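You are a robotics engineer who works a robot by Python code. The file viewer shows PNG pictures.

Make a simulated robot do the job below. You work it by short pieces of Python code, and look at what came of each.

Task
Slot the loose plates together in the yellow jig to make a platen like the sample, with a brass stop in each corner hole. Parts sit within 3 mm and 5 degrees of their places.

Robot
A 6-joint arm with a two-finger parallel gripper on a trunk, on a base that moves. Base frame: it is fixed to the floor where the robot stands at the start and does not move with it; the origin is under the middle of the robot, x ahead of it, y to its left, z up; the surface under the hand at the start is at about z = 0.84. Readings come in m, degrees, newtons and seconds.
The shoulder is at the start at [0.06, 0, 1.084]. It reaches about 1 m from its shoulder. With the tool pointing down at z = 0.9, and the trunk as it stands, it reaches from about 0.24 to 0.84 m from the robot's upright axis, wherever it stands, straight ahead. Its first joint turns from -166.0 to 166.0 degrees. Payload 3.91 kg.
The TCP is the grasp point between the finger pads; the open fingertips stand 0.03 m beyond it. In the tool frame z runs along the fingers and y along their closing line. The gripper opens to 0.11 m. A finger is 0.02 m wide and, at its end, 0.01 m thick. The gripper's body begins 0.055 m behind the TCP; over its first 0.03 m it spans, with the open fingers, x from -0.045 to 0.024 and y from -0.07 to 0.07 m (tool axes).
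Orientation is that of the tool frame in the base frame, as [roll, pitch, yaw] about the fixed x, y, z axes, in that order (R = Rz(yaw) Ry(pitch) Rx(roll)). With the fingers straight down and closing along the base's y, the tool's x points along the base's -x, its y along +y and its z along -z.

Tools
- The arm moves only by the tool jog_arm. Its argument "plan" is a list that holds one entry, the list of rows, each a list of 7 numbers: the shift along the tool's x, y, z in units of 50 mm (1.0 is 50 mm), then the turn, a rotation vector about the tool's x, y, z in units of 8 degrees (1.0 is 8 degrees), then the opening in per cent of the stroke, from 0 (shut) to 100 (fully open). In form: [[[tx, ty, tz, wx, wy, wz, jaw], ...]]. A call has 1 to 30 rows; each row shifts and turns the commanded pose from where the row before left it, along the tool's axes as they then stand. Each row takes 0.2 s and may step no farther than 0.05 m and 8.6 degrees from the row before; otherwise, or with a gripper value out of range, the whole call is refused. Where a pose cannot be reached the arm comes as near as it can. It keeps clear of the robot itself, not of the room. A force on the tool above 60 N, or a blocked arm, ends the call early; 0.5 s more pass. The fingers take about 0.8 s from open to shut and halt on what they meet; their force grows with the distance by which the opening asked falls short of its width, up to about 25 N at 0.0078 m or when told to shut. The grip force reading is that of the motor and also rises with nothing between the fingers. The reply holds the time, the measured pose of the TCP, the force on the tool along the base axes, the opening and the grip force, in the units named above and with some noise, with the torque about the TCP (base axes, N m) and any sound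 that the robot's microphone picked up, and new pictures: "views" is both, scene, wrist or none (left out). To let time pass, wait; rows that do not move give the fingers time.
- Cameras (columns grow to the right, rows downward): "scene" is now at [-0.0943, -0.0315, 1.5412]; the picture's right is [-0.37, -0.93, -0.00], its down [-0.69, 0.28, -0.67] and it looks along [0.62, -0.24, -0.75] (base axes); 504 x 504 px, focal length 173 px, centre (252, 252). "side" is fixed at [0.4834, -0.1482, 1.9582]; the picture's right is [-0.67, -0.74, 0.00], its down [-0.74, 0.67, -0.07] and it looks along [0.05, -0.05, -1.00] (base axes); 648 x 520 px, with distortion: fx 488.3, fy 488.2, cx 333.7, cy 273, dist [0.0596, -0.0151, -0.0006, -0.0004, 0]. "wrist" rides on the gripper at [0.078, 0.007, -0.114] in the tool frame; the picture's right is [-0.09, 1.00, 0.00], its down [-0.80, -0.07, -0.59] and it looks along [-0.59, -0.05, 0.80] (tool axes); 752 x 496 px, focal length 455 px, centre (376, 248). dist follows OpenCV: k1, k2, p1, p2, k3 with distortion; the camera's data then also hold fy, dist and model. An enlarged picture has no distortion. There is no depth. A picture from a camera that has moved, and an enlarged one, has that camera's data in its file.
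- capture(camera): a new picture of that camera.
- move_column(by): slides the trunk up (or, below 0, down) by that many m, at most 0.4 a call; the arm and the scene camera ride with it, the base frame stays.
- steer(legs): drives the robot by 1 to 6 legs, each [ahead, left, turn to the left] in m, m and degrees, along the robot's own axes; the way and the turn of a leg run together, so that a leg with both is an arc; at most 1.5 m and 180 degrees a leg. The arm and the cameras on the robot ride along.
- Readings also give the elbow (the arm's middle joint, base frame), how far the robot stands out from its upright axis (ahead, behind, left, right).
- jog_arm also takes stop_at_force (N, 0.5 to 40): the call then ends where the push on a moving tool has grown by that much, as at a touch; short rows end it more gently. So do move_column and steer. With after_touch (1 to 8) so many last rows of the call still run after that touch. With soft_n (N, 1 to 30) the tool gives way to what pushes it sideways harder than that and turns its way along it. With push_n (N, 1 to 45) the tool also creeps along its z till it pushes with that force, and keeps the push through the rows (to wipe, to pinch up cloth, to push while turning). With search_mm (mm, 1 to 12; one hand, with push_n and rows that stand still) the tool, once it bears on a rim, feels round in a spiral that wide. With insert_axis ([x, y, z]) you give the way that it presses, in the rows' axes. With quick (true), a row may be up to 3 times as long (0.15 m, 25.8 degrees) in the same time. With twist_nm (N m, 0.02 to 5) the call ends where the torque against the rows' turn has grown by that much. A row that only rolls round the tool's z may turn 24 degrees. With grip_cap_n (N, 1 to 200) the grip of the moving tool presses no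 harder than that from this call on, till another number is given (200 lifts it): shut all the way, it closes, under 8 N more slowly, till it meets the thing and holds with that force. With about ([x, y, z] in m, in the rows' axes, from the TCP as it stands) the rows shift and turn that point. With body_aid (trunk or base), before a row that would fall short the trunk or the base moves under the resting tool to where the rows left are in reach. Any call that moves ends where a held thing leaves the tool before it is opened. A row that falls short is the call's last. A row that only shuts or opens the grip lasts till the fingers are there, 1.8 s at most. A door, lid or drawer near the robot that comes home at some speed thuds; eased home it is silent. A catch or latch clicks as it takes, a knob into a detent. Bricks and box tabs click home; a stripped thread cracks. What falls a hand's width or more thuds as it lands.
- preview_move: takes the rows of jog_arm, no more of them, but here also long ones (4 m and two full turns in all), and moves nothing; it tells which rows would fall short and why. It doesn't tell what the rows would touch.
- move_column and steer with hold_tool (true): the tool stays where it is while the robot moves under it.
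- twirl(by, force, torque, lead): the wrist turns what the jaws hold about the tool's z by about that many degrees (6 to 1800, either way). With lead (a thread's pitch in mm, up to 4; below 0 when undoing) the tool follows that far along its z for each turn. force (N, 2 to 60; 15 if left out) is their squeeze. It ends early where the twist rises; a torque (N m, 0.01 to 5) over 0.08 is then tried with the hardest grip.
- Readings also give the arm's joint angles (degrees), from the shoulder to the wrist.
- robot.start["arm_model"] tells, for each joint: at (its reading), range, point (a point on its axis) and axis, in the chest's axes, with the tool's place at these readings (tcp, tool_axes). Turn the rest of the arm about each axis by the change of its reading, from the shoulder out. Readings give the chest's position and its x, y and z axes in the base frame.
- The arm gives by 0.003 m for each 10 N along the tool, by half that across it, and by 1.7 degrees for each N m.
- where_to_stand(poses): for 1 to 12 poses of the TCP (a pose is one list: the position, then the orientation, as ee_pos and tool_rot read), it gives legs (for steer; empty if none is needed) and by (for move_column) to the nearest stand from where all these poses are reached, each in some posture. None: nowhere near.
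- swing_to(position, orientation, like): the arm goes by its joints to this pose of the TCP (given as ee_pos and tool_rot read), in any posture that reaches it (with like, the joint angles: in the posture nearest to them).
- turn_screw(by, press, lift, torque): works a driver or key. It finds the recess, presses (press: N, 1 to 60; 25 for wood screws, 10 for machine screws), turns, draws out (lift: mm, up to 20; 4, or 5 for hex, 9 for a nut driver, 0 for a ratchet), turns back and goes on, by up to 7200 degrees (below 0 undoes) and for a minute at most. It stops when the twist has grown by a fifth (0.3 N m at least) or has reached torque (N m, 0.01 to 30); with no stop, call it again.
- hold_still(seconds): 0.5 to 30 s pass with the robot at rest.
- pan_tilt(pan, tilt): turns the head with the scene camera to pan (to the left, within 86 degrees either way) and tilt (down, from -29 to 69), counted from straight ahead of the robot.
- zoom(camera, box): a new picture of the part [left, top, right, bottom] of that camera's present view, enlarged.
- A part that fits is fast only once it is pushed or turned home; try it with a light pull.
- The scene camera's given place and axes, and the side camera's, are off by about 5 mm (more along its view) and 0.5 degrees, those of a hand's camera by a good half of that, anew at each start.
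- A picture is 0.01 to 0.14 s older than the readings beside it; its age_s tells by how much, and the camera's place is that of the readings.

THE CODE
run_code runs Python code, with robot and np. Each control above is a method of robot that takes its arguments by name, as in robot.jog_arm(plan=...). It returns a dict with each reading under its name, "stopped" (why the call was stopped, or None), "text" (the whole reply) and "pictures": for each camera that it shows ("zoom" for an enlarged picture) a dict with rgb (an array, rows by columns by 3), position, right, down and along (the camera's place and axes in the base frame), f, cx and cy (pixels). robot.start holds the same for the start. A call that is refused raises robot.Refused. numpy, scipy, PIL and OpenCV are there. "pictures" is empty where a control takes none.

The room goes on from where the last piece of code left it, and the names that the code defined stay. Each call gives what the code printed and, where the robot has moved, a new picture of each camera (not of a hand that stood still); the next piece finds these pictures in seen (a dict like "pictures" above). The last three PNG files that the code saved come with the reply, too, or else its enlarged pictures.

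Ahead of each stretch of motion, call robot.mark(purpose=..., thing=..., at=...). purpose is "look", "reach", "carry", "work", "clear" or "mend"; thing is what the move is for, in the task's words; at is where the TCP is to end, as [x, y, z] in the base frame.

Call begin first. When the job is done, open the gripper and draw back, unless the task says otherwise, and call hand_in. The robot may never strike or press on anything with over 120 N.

Request:
begin()

```text
The code runs in /workdir/runs/start0.
time: 0.0
ee_pos: [0.2898, -0.3857, 1.164]
tool_rot: [179.9, 0.0, -180.0]
force: [-0.3, -0.8, -0.6]
ft_torque: [-0.07, -0.04, 0.01]
finger_gap: 0.1101
grip_force: 0.0
joint angles: [50.8, 20.8, 0.0, 83.2, 0.0, 75.9, -50.8]
elbow: [0.1278, -0.0841, 1.506]
trunk travel left (down, up): [-0.499, 0.041]
robot x, y, heading: [0.0031, -0.0034, -0.0]
stands out: [0.392, 0.28, 0.28, 0.456]
chest position: [0.0013, -0.0009, 1.0836]
chest axes: [[1.0, 0.0, -0.0002], [0.0, 1.0, 0.0011], [0.0002, -0.0011, 1.0]]
head pan, tilt: [-21.6, 48.3]
at 0 s; pictures: scene, wrist, side
```

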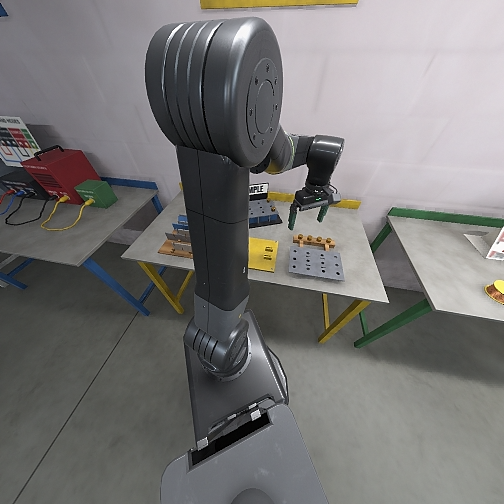

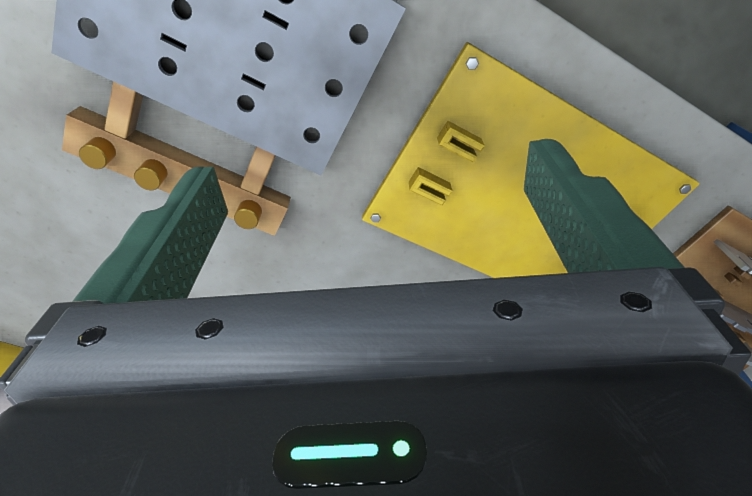

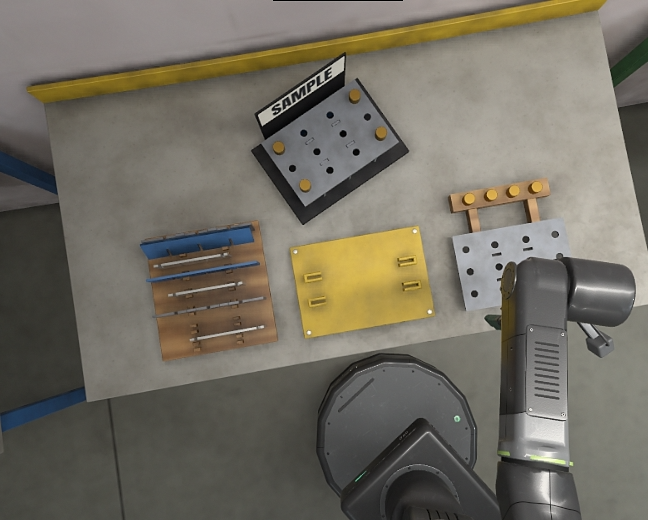

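```python
from PIL import Image
import cv2, json
print(robot.start.keys())
print(robot.start['arm_model'])
print({k:v for k,v in robot.start['pictures']['side'].items() if k!='rgb'})
print({k:v for k,v in robot.start['pictures']['wrist'].items() if k!='rgb'})
print({k:v for k,v in robot.start['pictures']['scene'].items() if k!='rgb'})
Z={}
def zoom(cam,box,name):
    r=robot.zoom(camera=cam,box=box)
    p=r['pictures']['zoom']
    Z[name]=p
    Image.fromarray(p['rgb']).save(name+'.png')
    return p
p=zoom('side',[130,210,290,370],'rack')
print({k:v for k,v in p.items() if k!='rgb'},p['rgb'].shape)
zoom('side',[240,50,420,230],'sample')
zoom('side',[280,200,445,365],'jig')
```

```text
dict_keys(['stopped', 'text', 'time', 'ee_pos', 'tool_rot', 'force', 'ft_torque', 'finger_gap', 'grip_force', 'joint angles', 'elbow', 'trunk travel left (down, up)', 'robot x, y, heading', 'stands out', 'chest position', 'chest axes', 'head pan, tilt', 'pictures', 'arm_model'])
{'at': [50.83, 20.83, 0.0, 83.24, 0.0, 75.93, -50.84], 'range': [[-164.0, 164.0], [-84.0, 118.0], [0.0, 0.0], [2.0, 152.0], [-164.0, 164.0], [-115.0, 115.0], [-172.0, 172.0]], 'point': [[0.0598, 0.001, -0.1799], [0.0597, 0.0012, 0.0001], [0.0887, -0.0343, 0.1207], [0.1267, -0.0807, 0.4199], [0.1896, -0.158, 0.3435], [0.2891, -0.3833, 0.2843], [0.2891, -0.3834, 0.2143]], 'axis': [[0.0002, -0.0011, -1.0], [0.7753, 0.6316, -0.0005], [0.0, 0.0, 0.0], [0.7753, 0.6316, -0.0005], [0.6127, -0.7523, -0.2421], [0.7753, 0.6316, -0.0006], [0.0002, -0.0011, -1.0]], 'slides': [False, False, False, False, False, False, False], 'tcp': [0.2892, -0.3835, 0.0793], 'tool_axes': [[-1.0, -0.0001, -0.0002], [-0.0001, 1.0, -0.0011], [0.0002, -0.0011, -1.0]]}
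{'position': array([ 0.4834, -0.1482,  1.9582]), 'right': array([-0.6746, -0.7382,  0.    ]), 'down': array([-0.7365,  0.673 , -0.0682]), 'along': array([ 0.0504, -0.046 , -0.9977]), 'f': 488.3, 'cx': 333.7, 'cy': 273.0, 'fy': 488.2, 'dist': array([ 0.0596, -0.0151, -0.0006, -0.0004,  0.    ]), 'model': 'radial', 'age_s': 0.027}
{'position': array([ 0.2125, -0.3784,  1.2754]), 'right': array([8.600e-02, 9.963e-01, 3.000e-04]), 'down': array([ 0.8012, -0.0693,  0.5945]), 'along': array([ 0.5923, -0.0508, -0.8041]), 'f': 455.2, 'cx': 376.0, 'cy': 248.0, 'age_s': 0.015}
{'position': array([-0.0943, -0.0315,  1.5412]), 'right': array([-3.686e-01, -9.296e-01, -9.000e-04]), 'down': array([-0.6939,  0.2758, -0.6652]), 'along': array([ 0.6186, -0.2445, -0.7467]), 'f': 173.3, 'cx': 252.0, 'cy': 252.0, 'age_s': 0.037}
{'position': array([ 0.4834, -0.1482,  1.9582]), 'right': array([-0.6746, -0.7382,  0.    ]), 'down': array([-0.7365,  0.673 , -0.0682]), 'along': array([ 0.0504, -0.046 , -0.9977]), 'f': 1588.9, 'cx': 723.0, 'cy': 204.6, 'age_s': 0.027} (520, 648, 3)
at 0 s; pictures: rack.png, sample.png, jig.png
```

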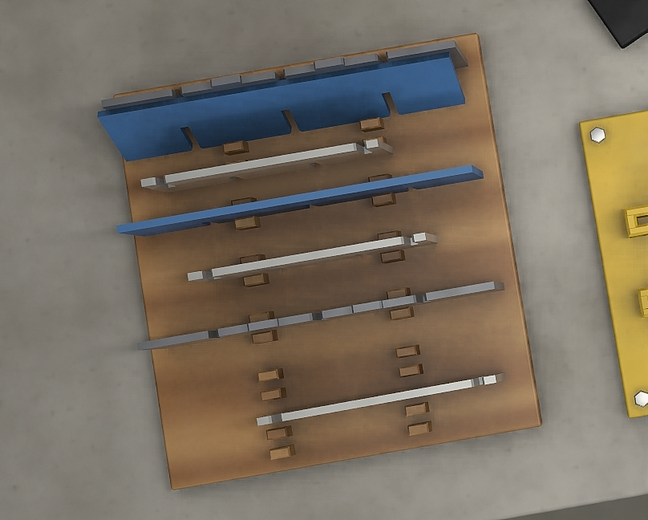

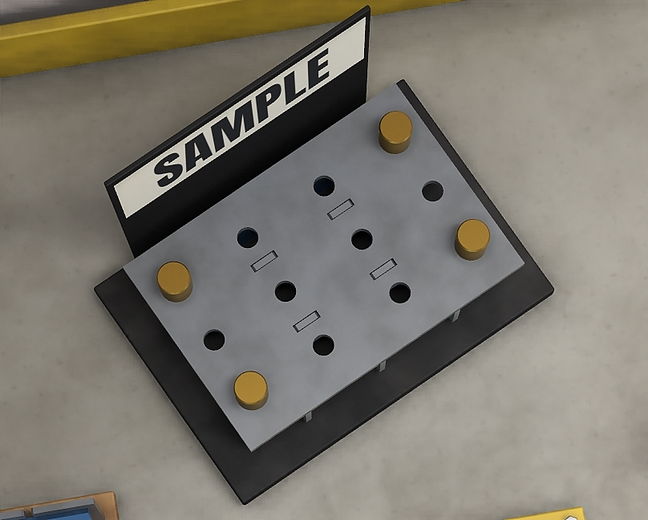

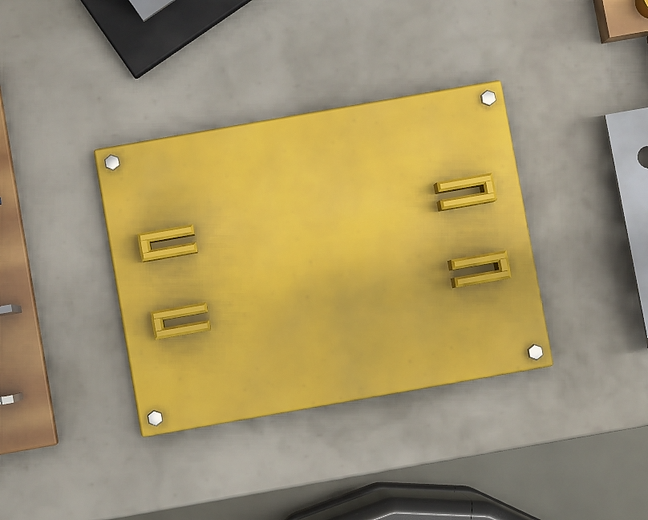

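```python
zoom('side',[440,170,590,320],'top')
zoom('scene',[150,200,230,280],'s_rack')
zoom('scene',[230,170,310,250],'s_sample')
```

```text
at 0 s; pictures: top.png, s_rack.png, s_sample.png
```

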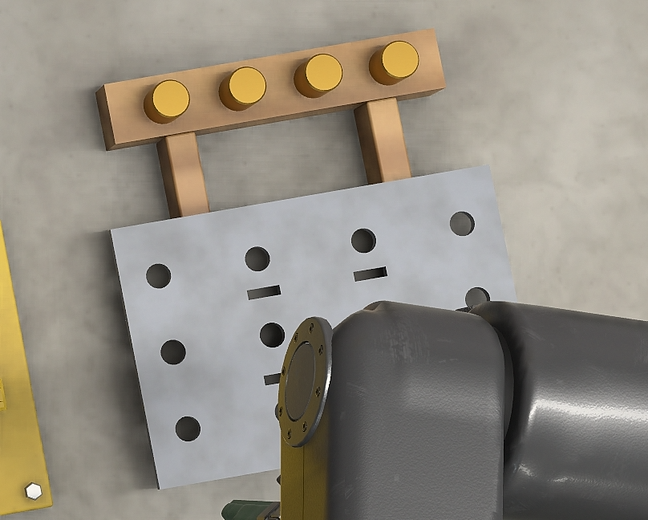

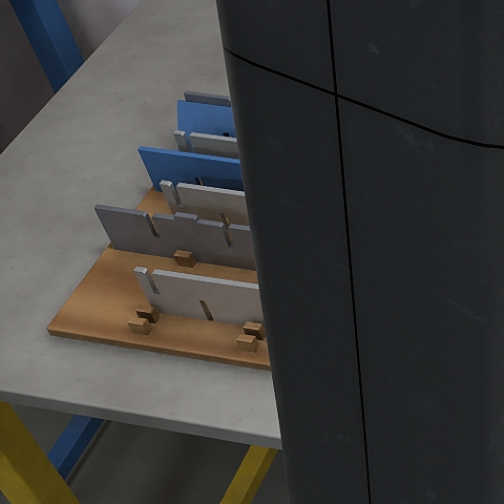

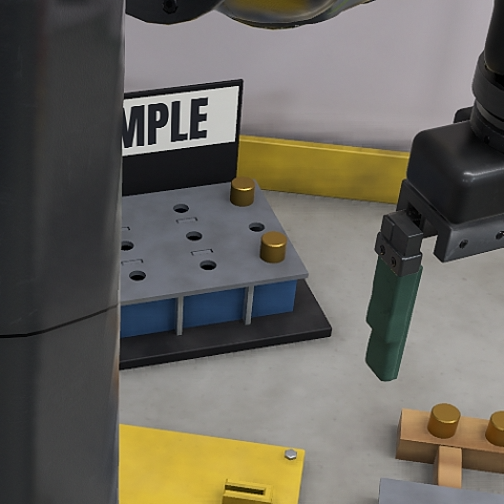

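```python
zoom('side',[130,215,220,290],'rack1')
zoom('side',[190,210,280,285],'rack2')
zoom('side',[170,295,280,370],'rack3')
```

```text
at 0 s; pictures: rack1.png, rack2.png, rack3.png
```

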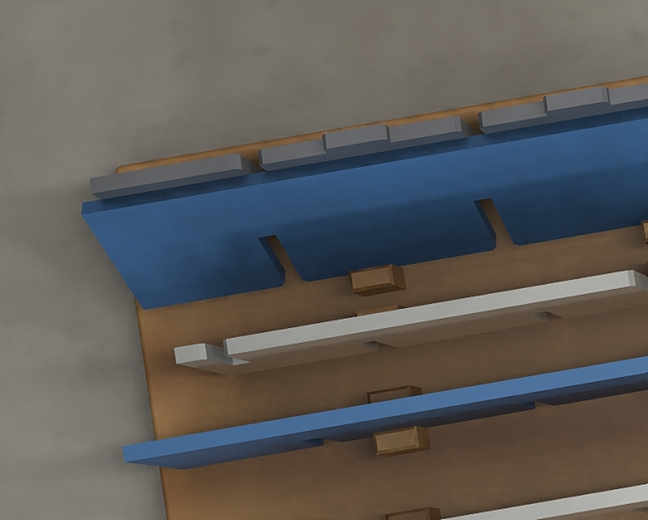

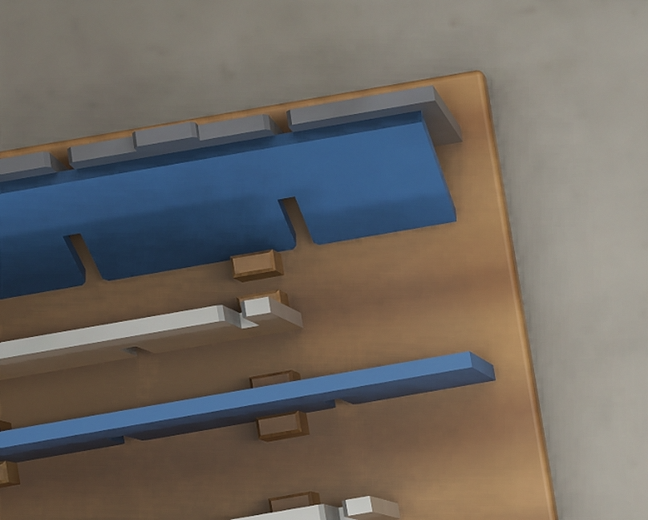

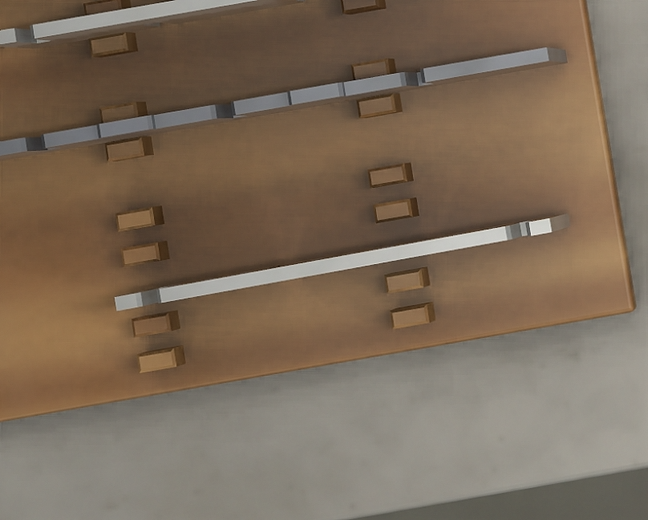

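```python
from scipy.spatial.transform import Rotation as Rot
from scipy.optimize import least_squares
np.set_printoptions(precision=4,suppress=True,linewidth=160)
def camR(p): 
    M=np.array([p['right'],p['down'],p['along']],float).T
    U,_,Vt=np.linalg.svd(M); return U@Vt
def ray(p,u,v):
    d=camR(p)@np.array([(u-p['cx'])/p['f'],(v-p['cy'])/p['f'],1.0]); return np.array(p['position'],float),d
def onz(p,u,v,z):
    o,d=ray(p,u,v); return o+d*(z-o[2])/d[2]
def proj(p,X):
    X=np.atleast_2d(X); c=(X-np.array(p['position']))@camR(p)
    return np.c_[p['cx']+p['f']*c[:,0]/c[:,2],p['cy']+p['f']*c[:,1]/c[:,2]]
p=Z['jig']
for uv in [(95,150),(500,81),(552,365),(143,436),(112,162),(488,98),(535,352),(155,418)]:
    print(uv,onz(p,*uv,0.848))
p=Z['rack']
for uv in [(478,33),(540,424),(171,488)]:
    print(uv,onz(p,*uv,0.848))
p=zoom('scene',[155,208,205,262],'s_rack2');print(p['f'])
p=zoom('scene',[245,190,290,235],'s_sample2')
p=zoom('scene',[270,215,354,299],'s_top')
```

```text
(95, 150) [ 0.65   -0.1644  0.848 ]
(500, 81) [ 0.4887 -0.4157  0.848 ]
(552, 365) [ 0.3133 -0.3026  0.848 ]
(143, 436) [ 0.4739 -0.0518  0.848 ]
(112, 162) [ 0.6352 -0.1677  0.848 ]
(488, 98) [ 0.4855 -0.4007  0.848 ]
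(535, 352) [ 0.3283 -0.3     0.848 ]
(155, 418) [ 0.4776 -0.0667  0.848 ]
(478, 33) [ 0.7456 -0.1536  0.848 ]
(540, 424) [ 0.5125 -0.0027  0.848 ]
(171, 488) [0.652  0.2151 0.848 ]
1617.4
at 0 s; pictures: s_rack2.png, s_sample2.png, s_top.png
```

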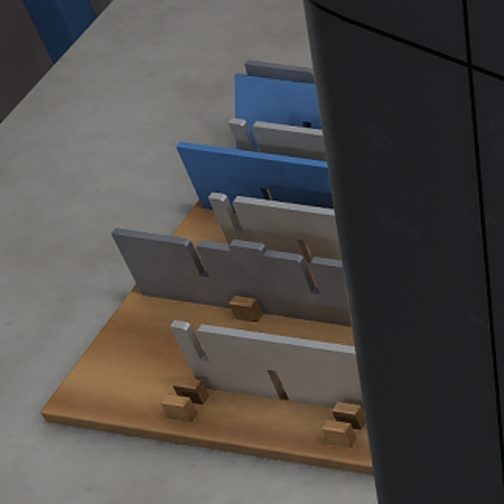

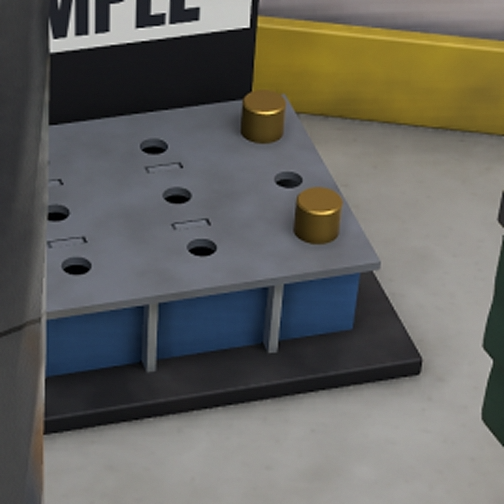

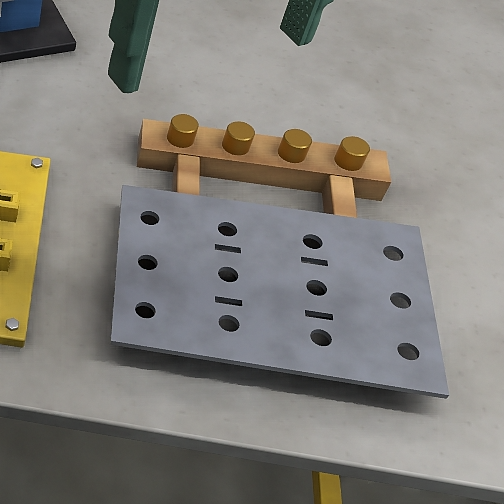

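```python
def mosaic(cam,box,S=6):
    base=robot.capture(camera=cam)['pictures'][cam]
    H,W=base['rgb'].shape[:2]
    F=base['f']*S
    l,t,r,b=box
    out=np.zeros((int((b-t)*S),int((r-l)*S),3)); wt=np.zeros(out.shape[:2])
    CX=(base['cx']-l)*S; CY=(base['cy']-t)*S
    w,h=W/S,H/S
    nx=int(np.ceil((r-l)/(w*0.85))); ny=int(np.ceil((b-t)/(h*0.85)))
    for x in np.linspace(l,max(l,r-w),nx):
        for y in np.linspace(t,max(t,b-h),ny):
            p=robot.zoom(camera=cam,box=[float(x),float(y),float(min(W,x+w)),float(min(H,y+h))])['pictures']['zoom']
            k=F/p['f']
            M=np.array([[k,0,CX-k*p['cx']],[0,k,CY-k*p['cy']]])
            im=cv2.warpAffine(p['rgb'].astype(np.float32),M,(out.shape[1],out.shape[0]),flags=cv2.INTER_CUBIC,borderMode=cv2.BORDER_REPLICATE)
            hh,ww=p['rgb'].shape[:2]
            m=np.minimum.outer(np.minimum(np.arange(hh),hh-1-np.arange(hh)),np.minimum(np.arange(ww),ww-1-np.arange(ww))).clip(0,40).astype(np.float32)
            m=cv2.warpAffine(m,M,(out.shape[1],out.shape[0]))
            out+=im*m[...,None]; wt+=m
    rgb=(out/np.maximum(wt,1e-6)[...,None]).clip(0,255).astype(np.uint8)
    return dict(rgb=rgb,position=p['position'],right=p['right'],down=p['down'],along=p['along'],f=F,cx=CX,cy=CY)
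def save(im,name): Image.fromarray(im if isinstance(im,np.ndarray) else im['rgb']).save(name+'.png')
Z['m_rack']=mosaic('side',[130,210,290,370]); save(Z['m_rack'],'m_rack')
Z['m_jig']=mosaic('side',[280,215,445,345]); save(Z['m_jig'],'m_jig')
Z['m_sample']=mosaic('side',[245,70,415,230]); save(Z['m_sample'],'m_sample')
Z['m_top']=mosaic('side',[440,170,590,325])
```

```text
at 0 s; pictures: m_rack.png, m_jig.png, m_sample.png
```

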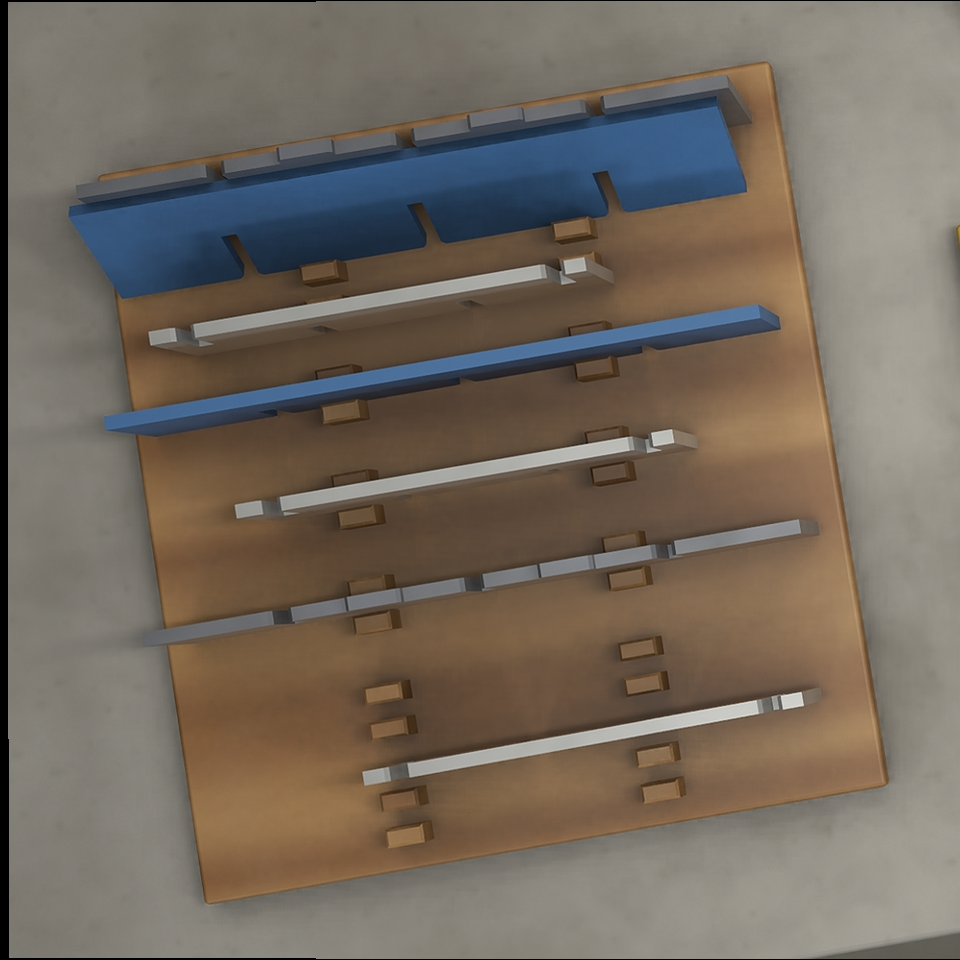

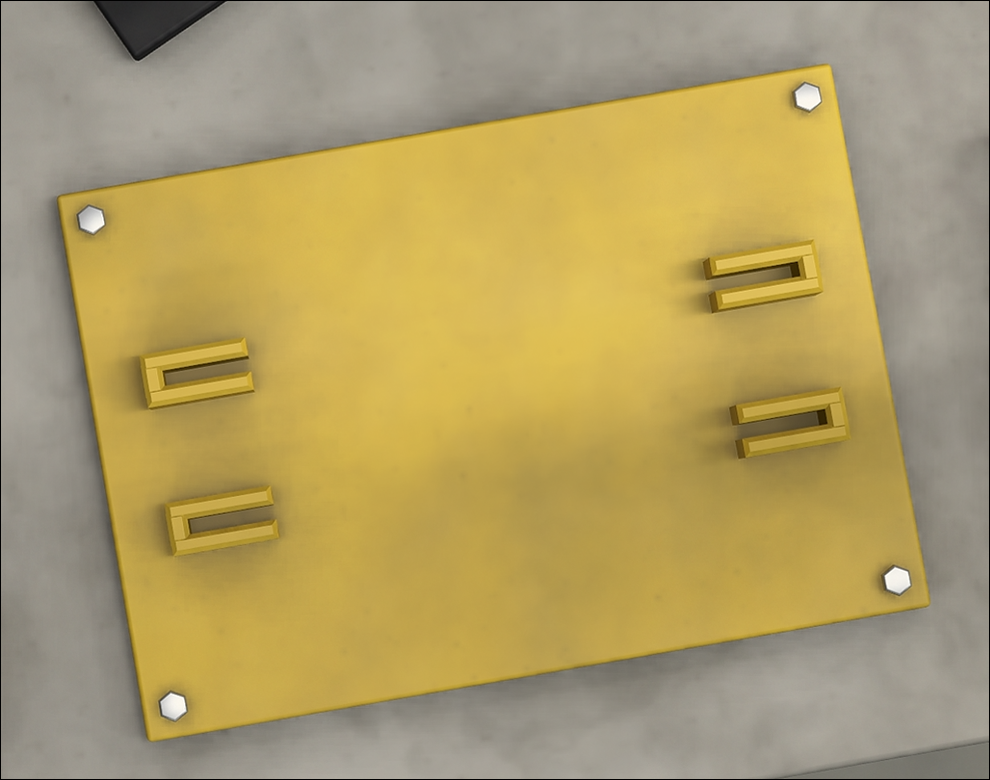

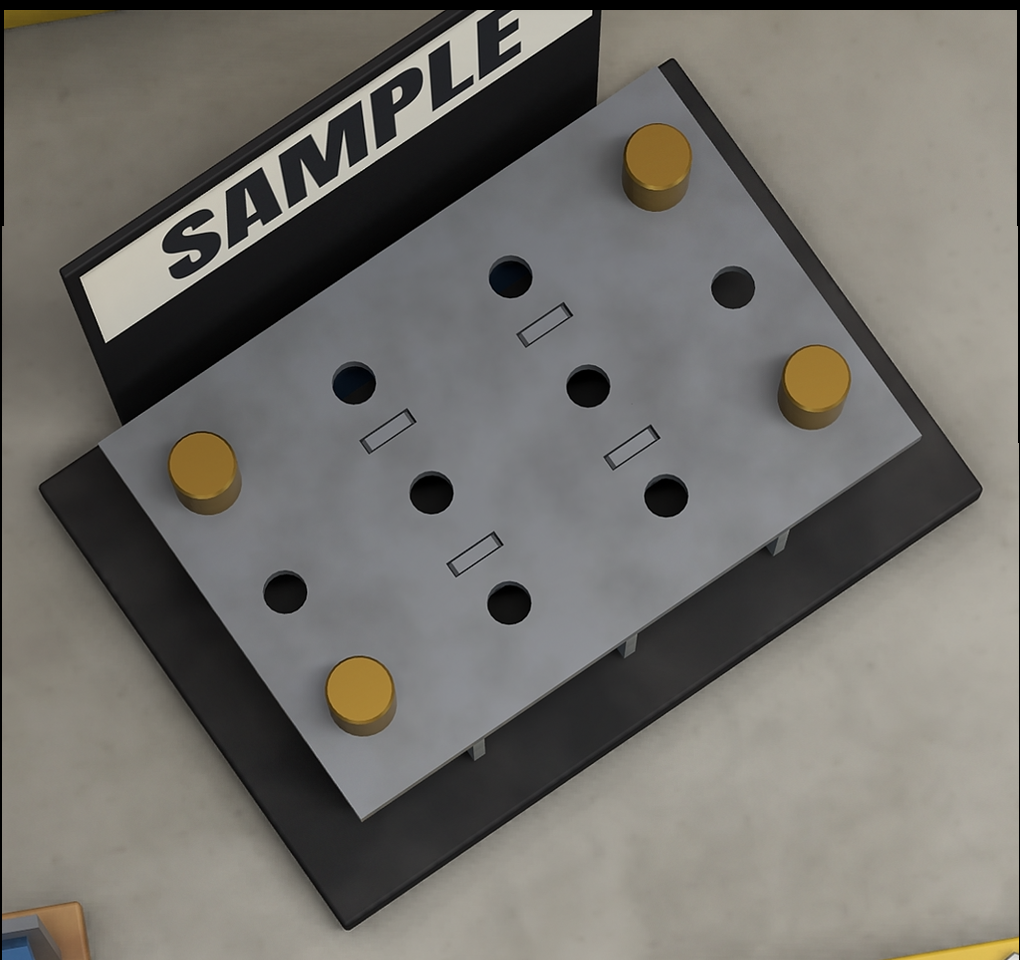

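```python
Z['w0']=mosaic('wrist',[0,0,752,300],S=3)
im=Z['w0']['rgb']; print(im.shape, {k:v for k,v in Z['w0'].items() if k!='rgb'})
save(im[:,:1250],'w0a'); save(im[:,1050:],'w0b')
```

```text
(900, 2256, 3) {'position': array([ 0.2125, -0.3784,  1.2754]), 'right': array([0.086 , 0.9963, 0.0003]), 'down': array([ 0.8012, -0.0693,  0.5945]), 'along': array([ 0.5923, -0.0508, -0.8041]), 'f': 1365.6, 'cx': 1128.0, 'cy': 744.0}
at 0 s; pictures: w0a.png, w0b.png
```

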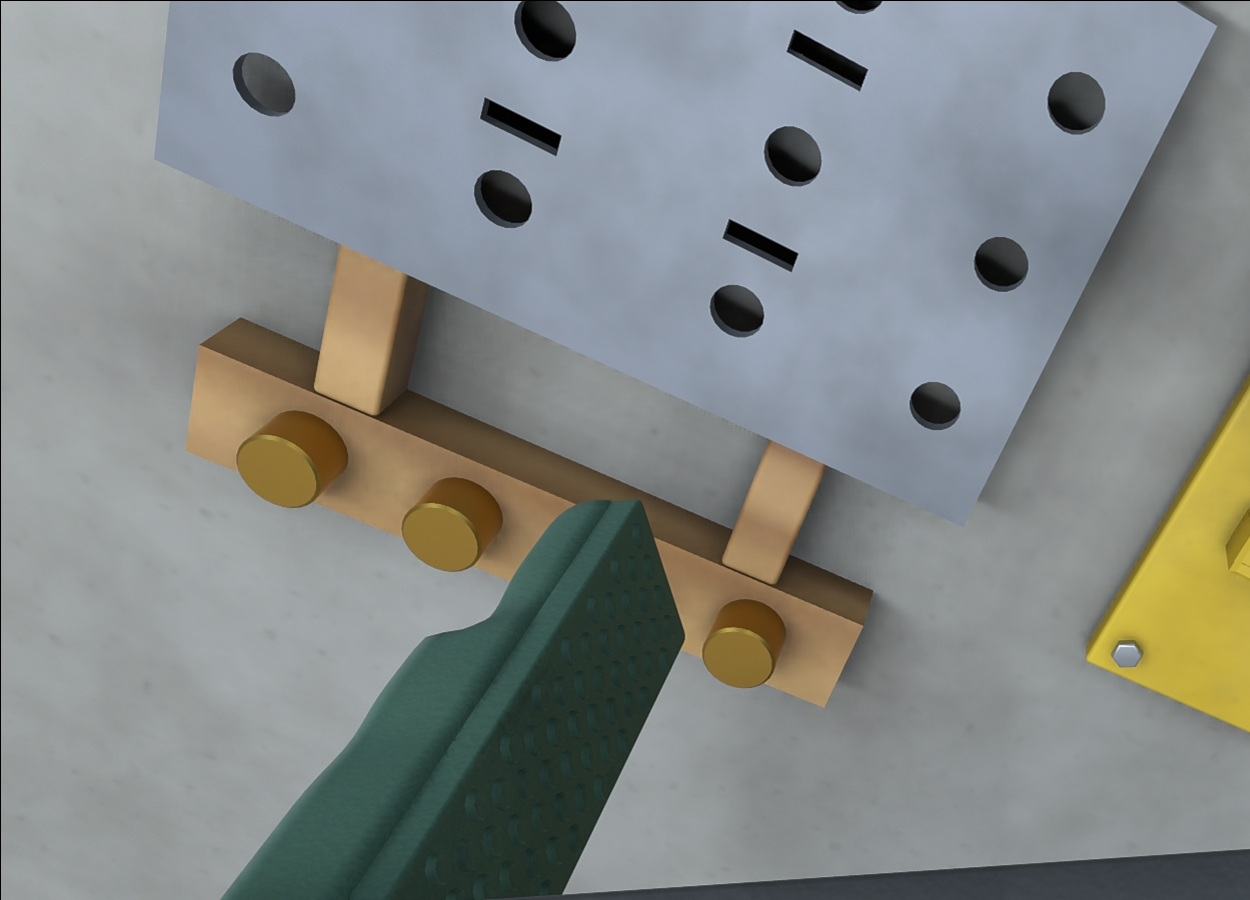

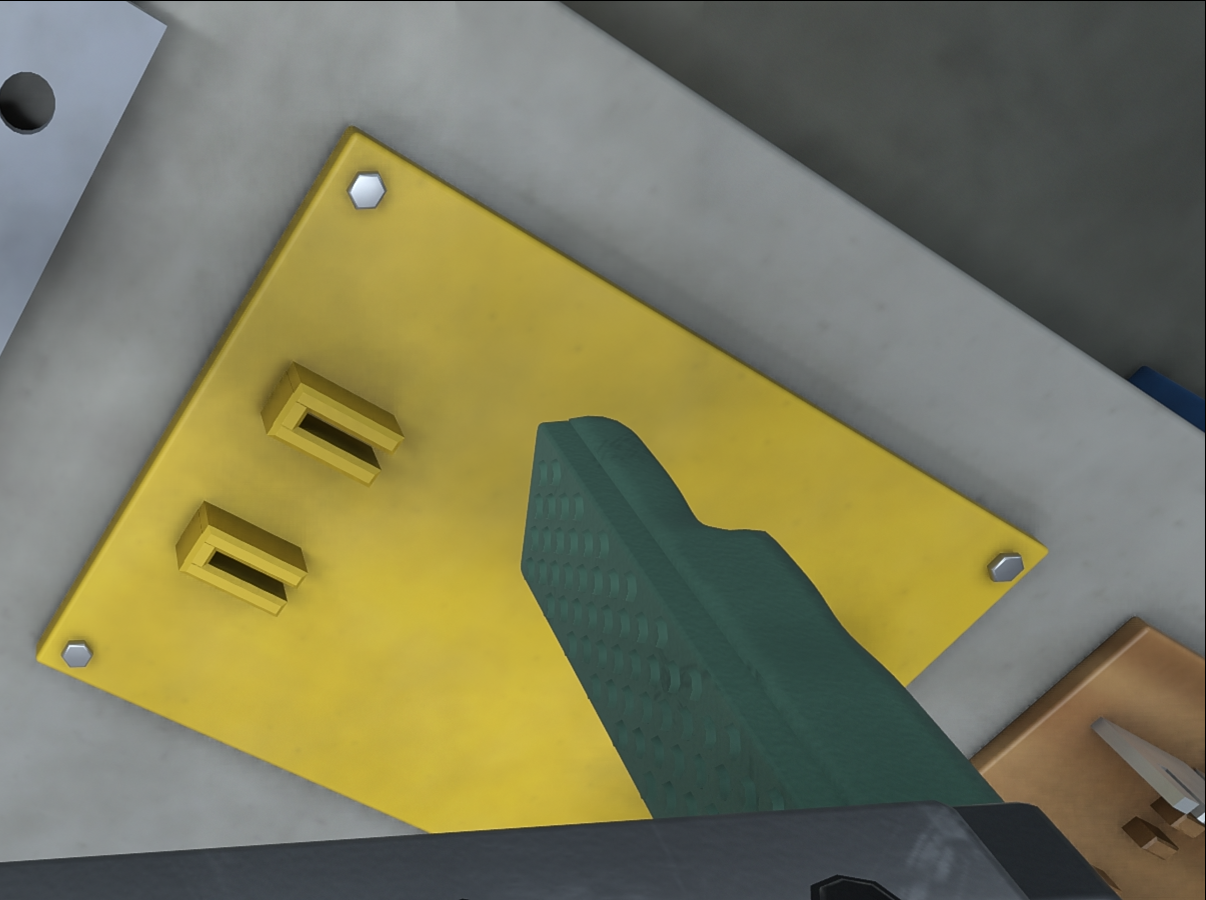

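```python
Z['s0']=mosaic('scene',[150,180,360,310],S=6)
save(Z['s0'],'s0'); save(Z['m_top'],'m_top')
```

```text
at 0 s; pictures: s0.png, m_top.png
```

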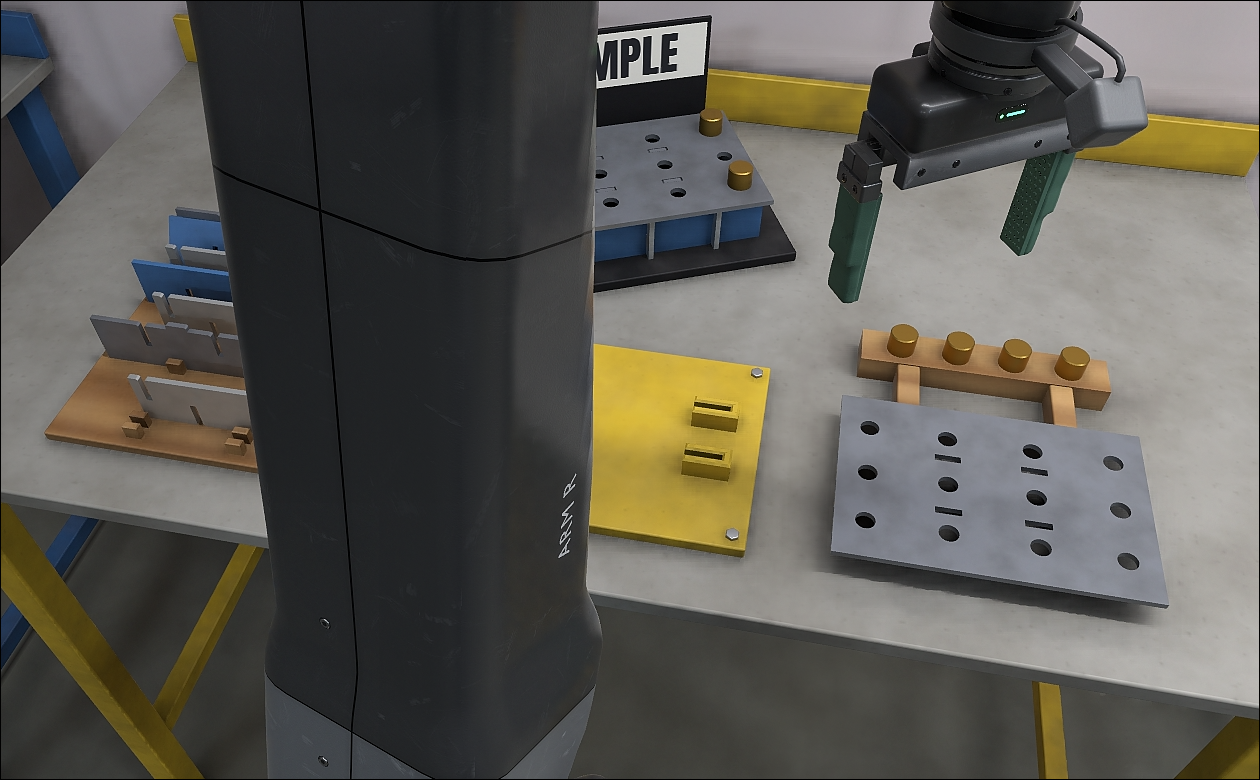

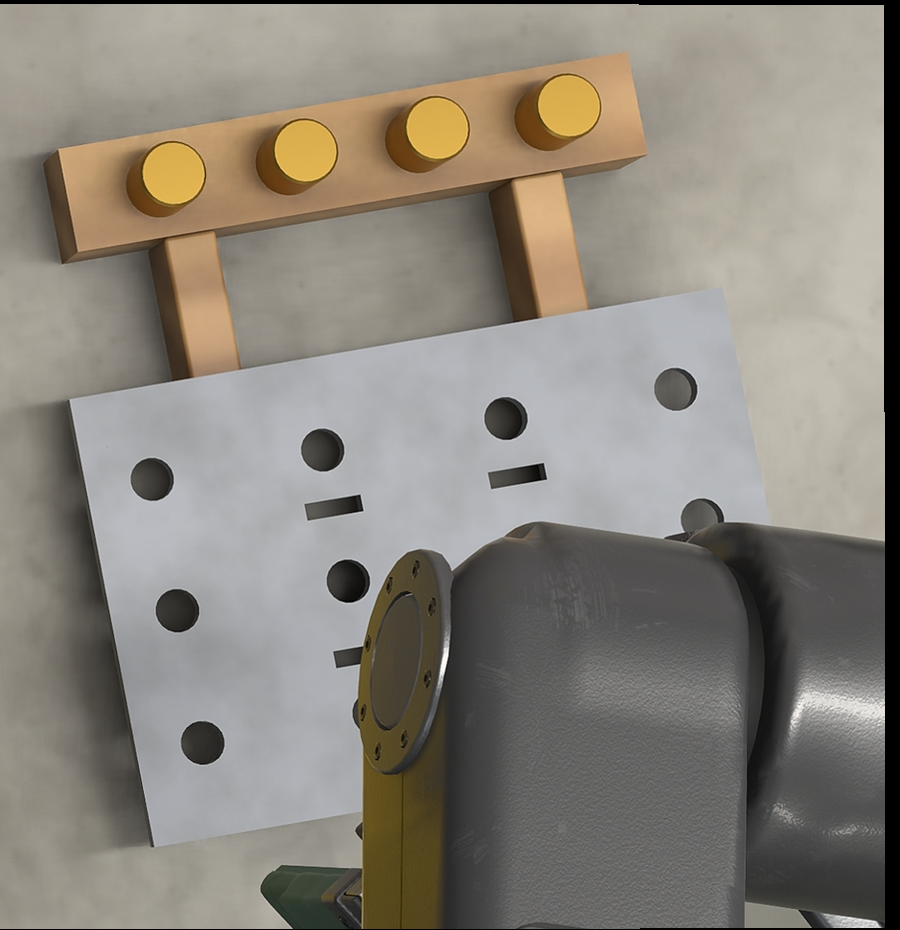

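```python
def Rof(r): return Rot.from_euler('xyz',r['tool_rot'],degrees=True).as_matrix()
last=robot.start
for k in ['m_rack','m_jig','m_sample','m_top']: Z[k]['cam']='side'
Z['s0']['cam']='scene'; Z['w0']['cam']='wrist'
for k in ['s_rack2','s_sample2','s_top']: Z[k]['cam']='scene'
OBS={}
OBS['m_jig']=dict(bBL=(91,219),bBR=(807,97),bFR=(897,580),bFL=(173,706),jFR=(929,605),jBR=(830,65),jFL=(149,741),jBL=(58,196))
OBS['m_top']=dict(hB1=(152,479),hB2=(322,450),hB3=(506,418),hB4=(676,389),hM1=(177,610),hM2=(348,581),hF1=(202,742),tBL=(70,400),tBR=(723,288),tFL=(154,846),st1=(174,173),st2=(305,150),st3=(437,128),st4=(569,105),kFL=(77,251),kFR=(647,154),kBL=(58,150),kBR=(628,52))
OBS['m_rack']=dict(rFL=(206,902),rFR=(886,783),W1L=(363,778),G1L=(143,639),B1L=(105,423),W2L=(235,511),G2L=(77,191),W3L=(149,339),W1R=(802,699))
OBS['m_sample']=dict(sBR=(658,156),sFR=(817,378),scFR=(921,434),shF3=(666,495),shM3=(588,386),shB3=(510,276))
OBS['w0']=dict(bFR=(1417,190),bBR=(1127,655),bFL=(2057,568),hB1=(935,405),hB2=(737,311),hB3=(503,198),hB4=(264,84),hM1=(1001,264),hM2=(793,156),hF1=(1076,103),tBL=(964,526),tBR=(154,158),tFL=(1217,26),st1=(739,657),st3=(441,538),st4=(277,472),rFR=(2190,622),kFL=(863,626),kFR=(200,345),kBL=(825,707),kBR=(187,449),jBR=(1087,659),jFL=(2098,551),W1R=(2229,808))
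OBS['s0']=dict(bBR=(757,372),bFR=(732,533),hB1=(870,428),hB2=(947,439),hB3=(1032,451.5),hB4=(1113,463),hM1=(867,472),hM2=(948,484),hF1=(865,520),tBL=(842,396),tBR=(1139,437),tFL=(831,551),st1=(904,333),st2=(959,341),st3=(1016,348),st4=(1074,356),rFL=(47,435),kBL=(862,329),kBR=(1107,361))
OBS['s_rack2']=dict(W1L=(173,323),G1L=(114,231),B1L=(179,146),W2L=(211,195),G2L=(246,63),W3L=(231,121))
OBS['s_sample2']=dict(sBR=(264,102),sFR=(319,201),scFR=(380,262),shF3=(202,247),shM3=(177,195),shB3=(154,146))
# wrist camera nominal in tool frame
R0=Rof(last); p0=np.array(last['ee_pos'])
print('cam in tool',R0.T@(Z['w0']['position']-p0), R0.T@camR(Z['w0']))
for t in [(0.01,-0.055,0.03),(-0.01,-0.055,0.03),(0.01,0.055,0.03),(-0.01,0.055,0.03)]:
    print(t,proj(Z['w0'],p0+R0@np.array(t)),proj(Z['s0'],p0+R0@np.array(t)),proj(Z['m_top'],p0+R0@np.array(t)))
ERR={c:np.zeros(6) for c in ['side','scene','wrist']}
def corr(p,E=None):
    e=(E or ERR)[p['cam']]; R=camR(p); R2=R@Rot.from_rotvec(e[3:]).as_matrix()
    q=dict(p); q['position']=np.array(p['position'])+R@e[:3]; q['right'],q['down'],q['along']=R2.T; return q
def tri(obs):
    A=np.zeros((3,3));b=np.zeros(3)
    for p,uv in obs:
        o,d=ray(p,*uv); d=d/np.linalg.norm(d); M=np.eye(3)-np.outer(d,d); A+=M;b+=M@o
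    return np.linalg.solve(A,b)
PT={}
def bundle(extra=None,verbose=True):
    names=sorted({n for v in OBS.values() for n in v if sum(n in w for w in OBS.values())>1})
    X0=np.array([tri([(corr(Z[k]),v[n]) for k,v in OBS.items() if n in v]) for n in names])
    cams=list(ERR)
    def res(x):
        E={c:x[6*i:6*i+6] for i,c in enumerate(cams)}; P=dict(zip(names,x[6*len(cams):].reshape(-1,3)))
        r=[]
        for k,v in OBS.items():
            ns=[n for n in v if n in P]
            if ns: r.append(((proj(corr(Z[k],E),np.array([P[n] for n in ns]))-np.array([v[n] for n in ns]))/1.0).ravel())
        for c in cams:
            s=0.55 if c=='wrist' else 1
            r.append(E[c]/(s*np.array([.004,.004,.007,.006,.006,.006])))
        if extra: r.append(extra(E,P))
        return np.concatenate(r)
    s=least_squares(res,np.r_[np.concatenate([ERR[c] for c in cams]),X0.ravel()],loss='soft_l1',f_scale=2,x_scale=0.001)
    for i,c in enumerate(cams): ERR[c]=s.x[6*i:6*i+6]
    PT.update(dict(zip(names,s.x[6*len(cams):].reshape(-1,3))))
    if verbose:
        print('rms',np.sqrt(np.mean(s.fun**2)),'max',abs(s.fun).max())
        for c in cams: print(c,ERR[c][:3]*1000,np.degrees(ERR[c][3:]))
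    return s
def level(E,P):
    r=[]
    for g in [['bBR','bFR','bFL','bBL'],['hB1','hB2','hB3','hB4','hM1','hM2','hF1','tBL','tBR','tFL'],['st1','st2','st3','st4'],['rFL','rFR']]:
        z=np.array([P[n][2] for n in g if n in P]); r.append((z-z.mean())/0.0004)
    return np.concatenate(r)
bundle(level)
for n in PT: print(n,PT[n])
```

```text
cam in tool [ 0.0773  0.0075 -0.1114] [[-0.086  -0.8011 -0.5923]
 [ 0.9963 -0.0683 -0.0522]
 [ 0.0014 -0.5946  0.804 ]]
(0.01, -0.055, 0.03) [[637.8839 518.5758]] [[1009.2634  265.9476]] [[615.8031 651.2143]]
(-0.01, -0.055, 0.03) [[686.2294 664.1466]] [[989.8487 246.848 ]] [[566.4546 598.9648]]
(0.01, 0.055, 0.03) [[1609.9783  442.1055]] [[852.1966 310.1859]] [[333.8129 915.7828]]
(-0.01, 0.055, 0.03) [[1589.3423  598.3723]] [[835.066  289.3731]] [[284.4947 862.8747]]
rms 0.42278676373947044 max 1.7688032382309302
side [-0.5929 -1.9573  2.012 ] [-0.094   0.1031  0.125 ]
scene [-1.4557  3.5992  4.9435] [-0.3945 -0.0635 -0.1857]
wrist [-0.3259  0.4654 -3.7532] [-0.0848  0.1958  0.1039]
B1L [0.7978 0.1108 0.896 ]
G1L [0.7295 0.1517 0.8975]
G2L [0.8683 0.0628 0.8965]
W1L [0.6387 0.1261 0.8979]
W1R [ 0.5535 -0.0095  0.9003]
W2L [0.7417 0.0967 0.8975]
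W3L [0.8097 0.0787 0.8972]
bBR [ 0.4843 -0.4006  0.853 ]
bFL [ 0.4771 -0.0682  0.8529]
bFR [ 0.3279 -0.3002  0.8529]
hB1 [ 0.3763 -0.4524  0.8673]
hB2 [ 0.3413 -0.5069  0.8674]
hB3 [ 0.3033 -0.5659  0.8674]
hB4 [ 0.2682 -0.6206  0.8674]
hF1 [ 0.2924 -0.3984  0.8673]
hM1 [ 0.3344 -0.4254  0.8674]
hM2 [ 0.2992 -0.4799  0.8674]
jBR [ 0.4872 -0.416   0.8494]
jFL [ 0.4737 -0.0527  0.8487]
kBL [ 0.4907 -0.5135  0.8633]
kBR [ 0.3718 -0.6989  0.8625]
kFL [ 0.4577 -0.4926  0.8625]
kFR [ 0.3387 -0.677   0.8629]
rFL [0.6519 0.2143 0.8427]
rFR [ 0.5117 -0.0036  0.8426]
sBR [ 0.7879 -0.491   0.924 ]
sFR [ 0.6889 -0.4775  0.924 ]
scFR [ 0.6517 -0.4977  0.9041]
shB3 [ 0.797  -0.4267  0.9048]
shF3 [ 0.698  -0.4132  0.905 ]
shM3 [ 0.7472 -0.4197  0.9052]
st1 [ 0.4551 -0.5329  0.8817]
st2 [ 0.4285 -0.5749  0.8817]
st3 [ 0.4013 -0.617   0.8818]
st4 [ 0.3743 -0.6593  0.8818]
tBL [ 0.4189 -0.45    0.8675]
tBR [ 0.2838 -0.6603  0.8675]
tFL [ 0.2765 -0.3585  0.8673]
at 0 s; pictures: none, as the robot has not moved
```

```python
for i in range(3):
    r=robot.capture(camera='wrist'); print({k:v for k,v in r.items() if k!='pictures'}, r['pictures']['wrist']['position'])
d=PT['bFR']-PT['bFL']; d2=PT['bBR']-PT['bFR']
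print(np.degrees(np.arctan2(d[1],d[0])),np.linalg.norm(d),np.degrees(np.arctan2(d2[1],d2[0])),np.linalg.norm(d2))
TH=np.radians(-32.72)
U=np.array([np.sin(TH),-np.cos(TH),0]); V=np.array([np.cos(TH),np.sin(TH),0]); EZ=np.array([0,0,1.])
RT=np.c_[U,V,EZ]
def T(X): return np.asarray(X)@RT
def B(x): return np.asarray(x)@RT.T
for n in PT: print(n,T(PT[n]))
print('table edge',T(onz(corr(Z['m_jig']),988,741,0.838)),T(onz(corr(Z['w0']),1050+560,2,0.838)),T(onz(corr(Z['w0']),1050+1128,378,0.838)),T(onz(corr(Z['s0']),1000,660,0.838)))
```

```text
{'stopped': None, 'text': 'taken', 'taken': ''} [ 0.2125 -0.3784  1.2754]
{'stopped': None, 'text': 'taken', 'taken': ''} [ 0.2125 -0.3784  1.2754]
{'stopped': None, 'text': 'taken', 'taken': ''} [ 0.2125 -0.3784  1.2754]
-122.73987751463328 0.2757990313807253 -32.6943999944511 0.18583524400809753
B1L [-0.5245  0.6113  0.896 ]
G1L [-0.5219  0.5317  0.8975]
G2L [-0.5222  0.6966  0.8965]
W1L [-0.4513  0.4692  0.8979]
W1R [-0.2911  0.4708  0.9003]
W2L [-0.4823  0.5717  0.8975]
W3L [-0.5038  0.6387  0.8972]
bBR [0.0752 0.624  0.853 ]
bFL [-0.2005  0.4383  0.8529]
bFR [0.0753 0.4382 0.8529]
hB1 [0.1772 0.5611 0.8673]
hB2 [0.242  0.5612 0.8674]
hB3 [0.3122 0.561  0.8674]
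hB4 [0.3771 0.561  0.8674]
hF1 [0.1771 0.4613 0.8673]
hM1 [0.1771 0.5113 0.8674]
hM2 [0.2421 0.5111 0.8674]
jBR [0.0866 0.6348 0.8494]
jFL [-0.2118  0.427   0.8487]
kBL [0.1668 0.6904 0.8633]
kBR [0.387  0.6906 0.8625]
kFL [0.167  0.6514 0.8625]
kFR [0.3865 0.651  0.8629]
rFL [-0.5327  0.4326  0.8427]
rFR [-0.2735  0.4324  0.8426]
sBR [-0.0128  0.9283  0.924 ]
sFR [0.0294 0.8377 0.924 ]
scFR [0.0664 0.8173 0.9041]
shB3 [-0.0718  0.9012  0.9048]
shF3 [-0.0296  0.8106  0.905 ]
shM3 [-0.0508  0.8555  0.9052]
st1 [0.2023 0.6709 0.8817]
st2 [0.2521 0.6713 0.8817]
st3 [0.3022 0.6711 0.8818]
st4 [0.3524 0.6713 0.8818]
tBL [0.1522 0.5957 0.8675]
tBR [0.4021 0.5957 0.8675]
tFL [0.1521 0.4264 0.8673]
table edge [0.101  0.3719 0.838 ] [0.0517 0.3716 0.838 ] [-0.1908  0.3707  0.838 ] [0.2856 0.3728 0.838 ]
at 0 s; pictures: none, as the robot has not moved
```

```python
def crop(p,box,k,name,pts=None,lines=None,grid=True):
    l,t,r,b=box
    im=cv2.resize(p['rgb'][t:b,l:r],None,fx=k,fy=k,interpolation=cv2.INTER_CUBIC).copy()
    f=lambda q:(int(round(((q[0]-l+0.5)*k-0.5)*16)),int(round(((q[1]-t+0.5)*k-0.5)*16)))
    if grid:
        st=10 if k>=4 else (20 if k>=2 else 50)
        for x in range((l//st+1)*st,r,st):
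            X=int((x-l+.5)*k); cv2.line(im,(X,0),(X,6),(255,255,255),1)
            if x%(2*st)==0: cv2.putText(im,str(x),(X-12,18),0,0.4,(255,255,255),1)
        for y in range((t//st+1)*st,b,st):
            Y=int((y-t+.5)*k); cv2.line(im,(0,Y),(6,Y),(255,255,255),1)
            if y%(2*st)==0: cv2.putText(im,str(y),(8,Y+4),0,0.4,(255,255,255),1)
    if lines is not None:
        for L in lines:
            for a,c in zip(L[:-1],L[1:]):
                if np.all(np.abs(np.r_[a,c])<2e4): cv2.line(im,f(a),f(c),(255,0,0),1,cv2.LINE_AA,4)
    if pts is not None:
        for q in pts: cv2.circle(im,f(q),40,(255,0,255),1,cv2.LINE_AA,4)
    if name: save(im,name)
    return im
crop(Z['m_rack'],(530,50,800,350),4,'c1')
crop(Z['m_rack'],(55,130,365,370),4,'c2')
crop(Z['s_rack2'],(160,40,340,250),5,'c3')
```

```text
at 0 s; pictures: c1.png, c2.png, c3.png
```

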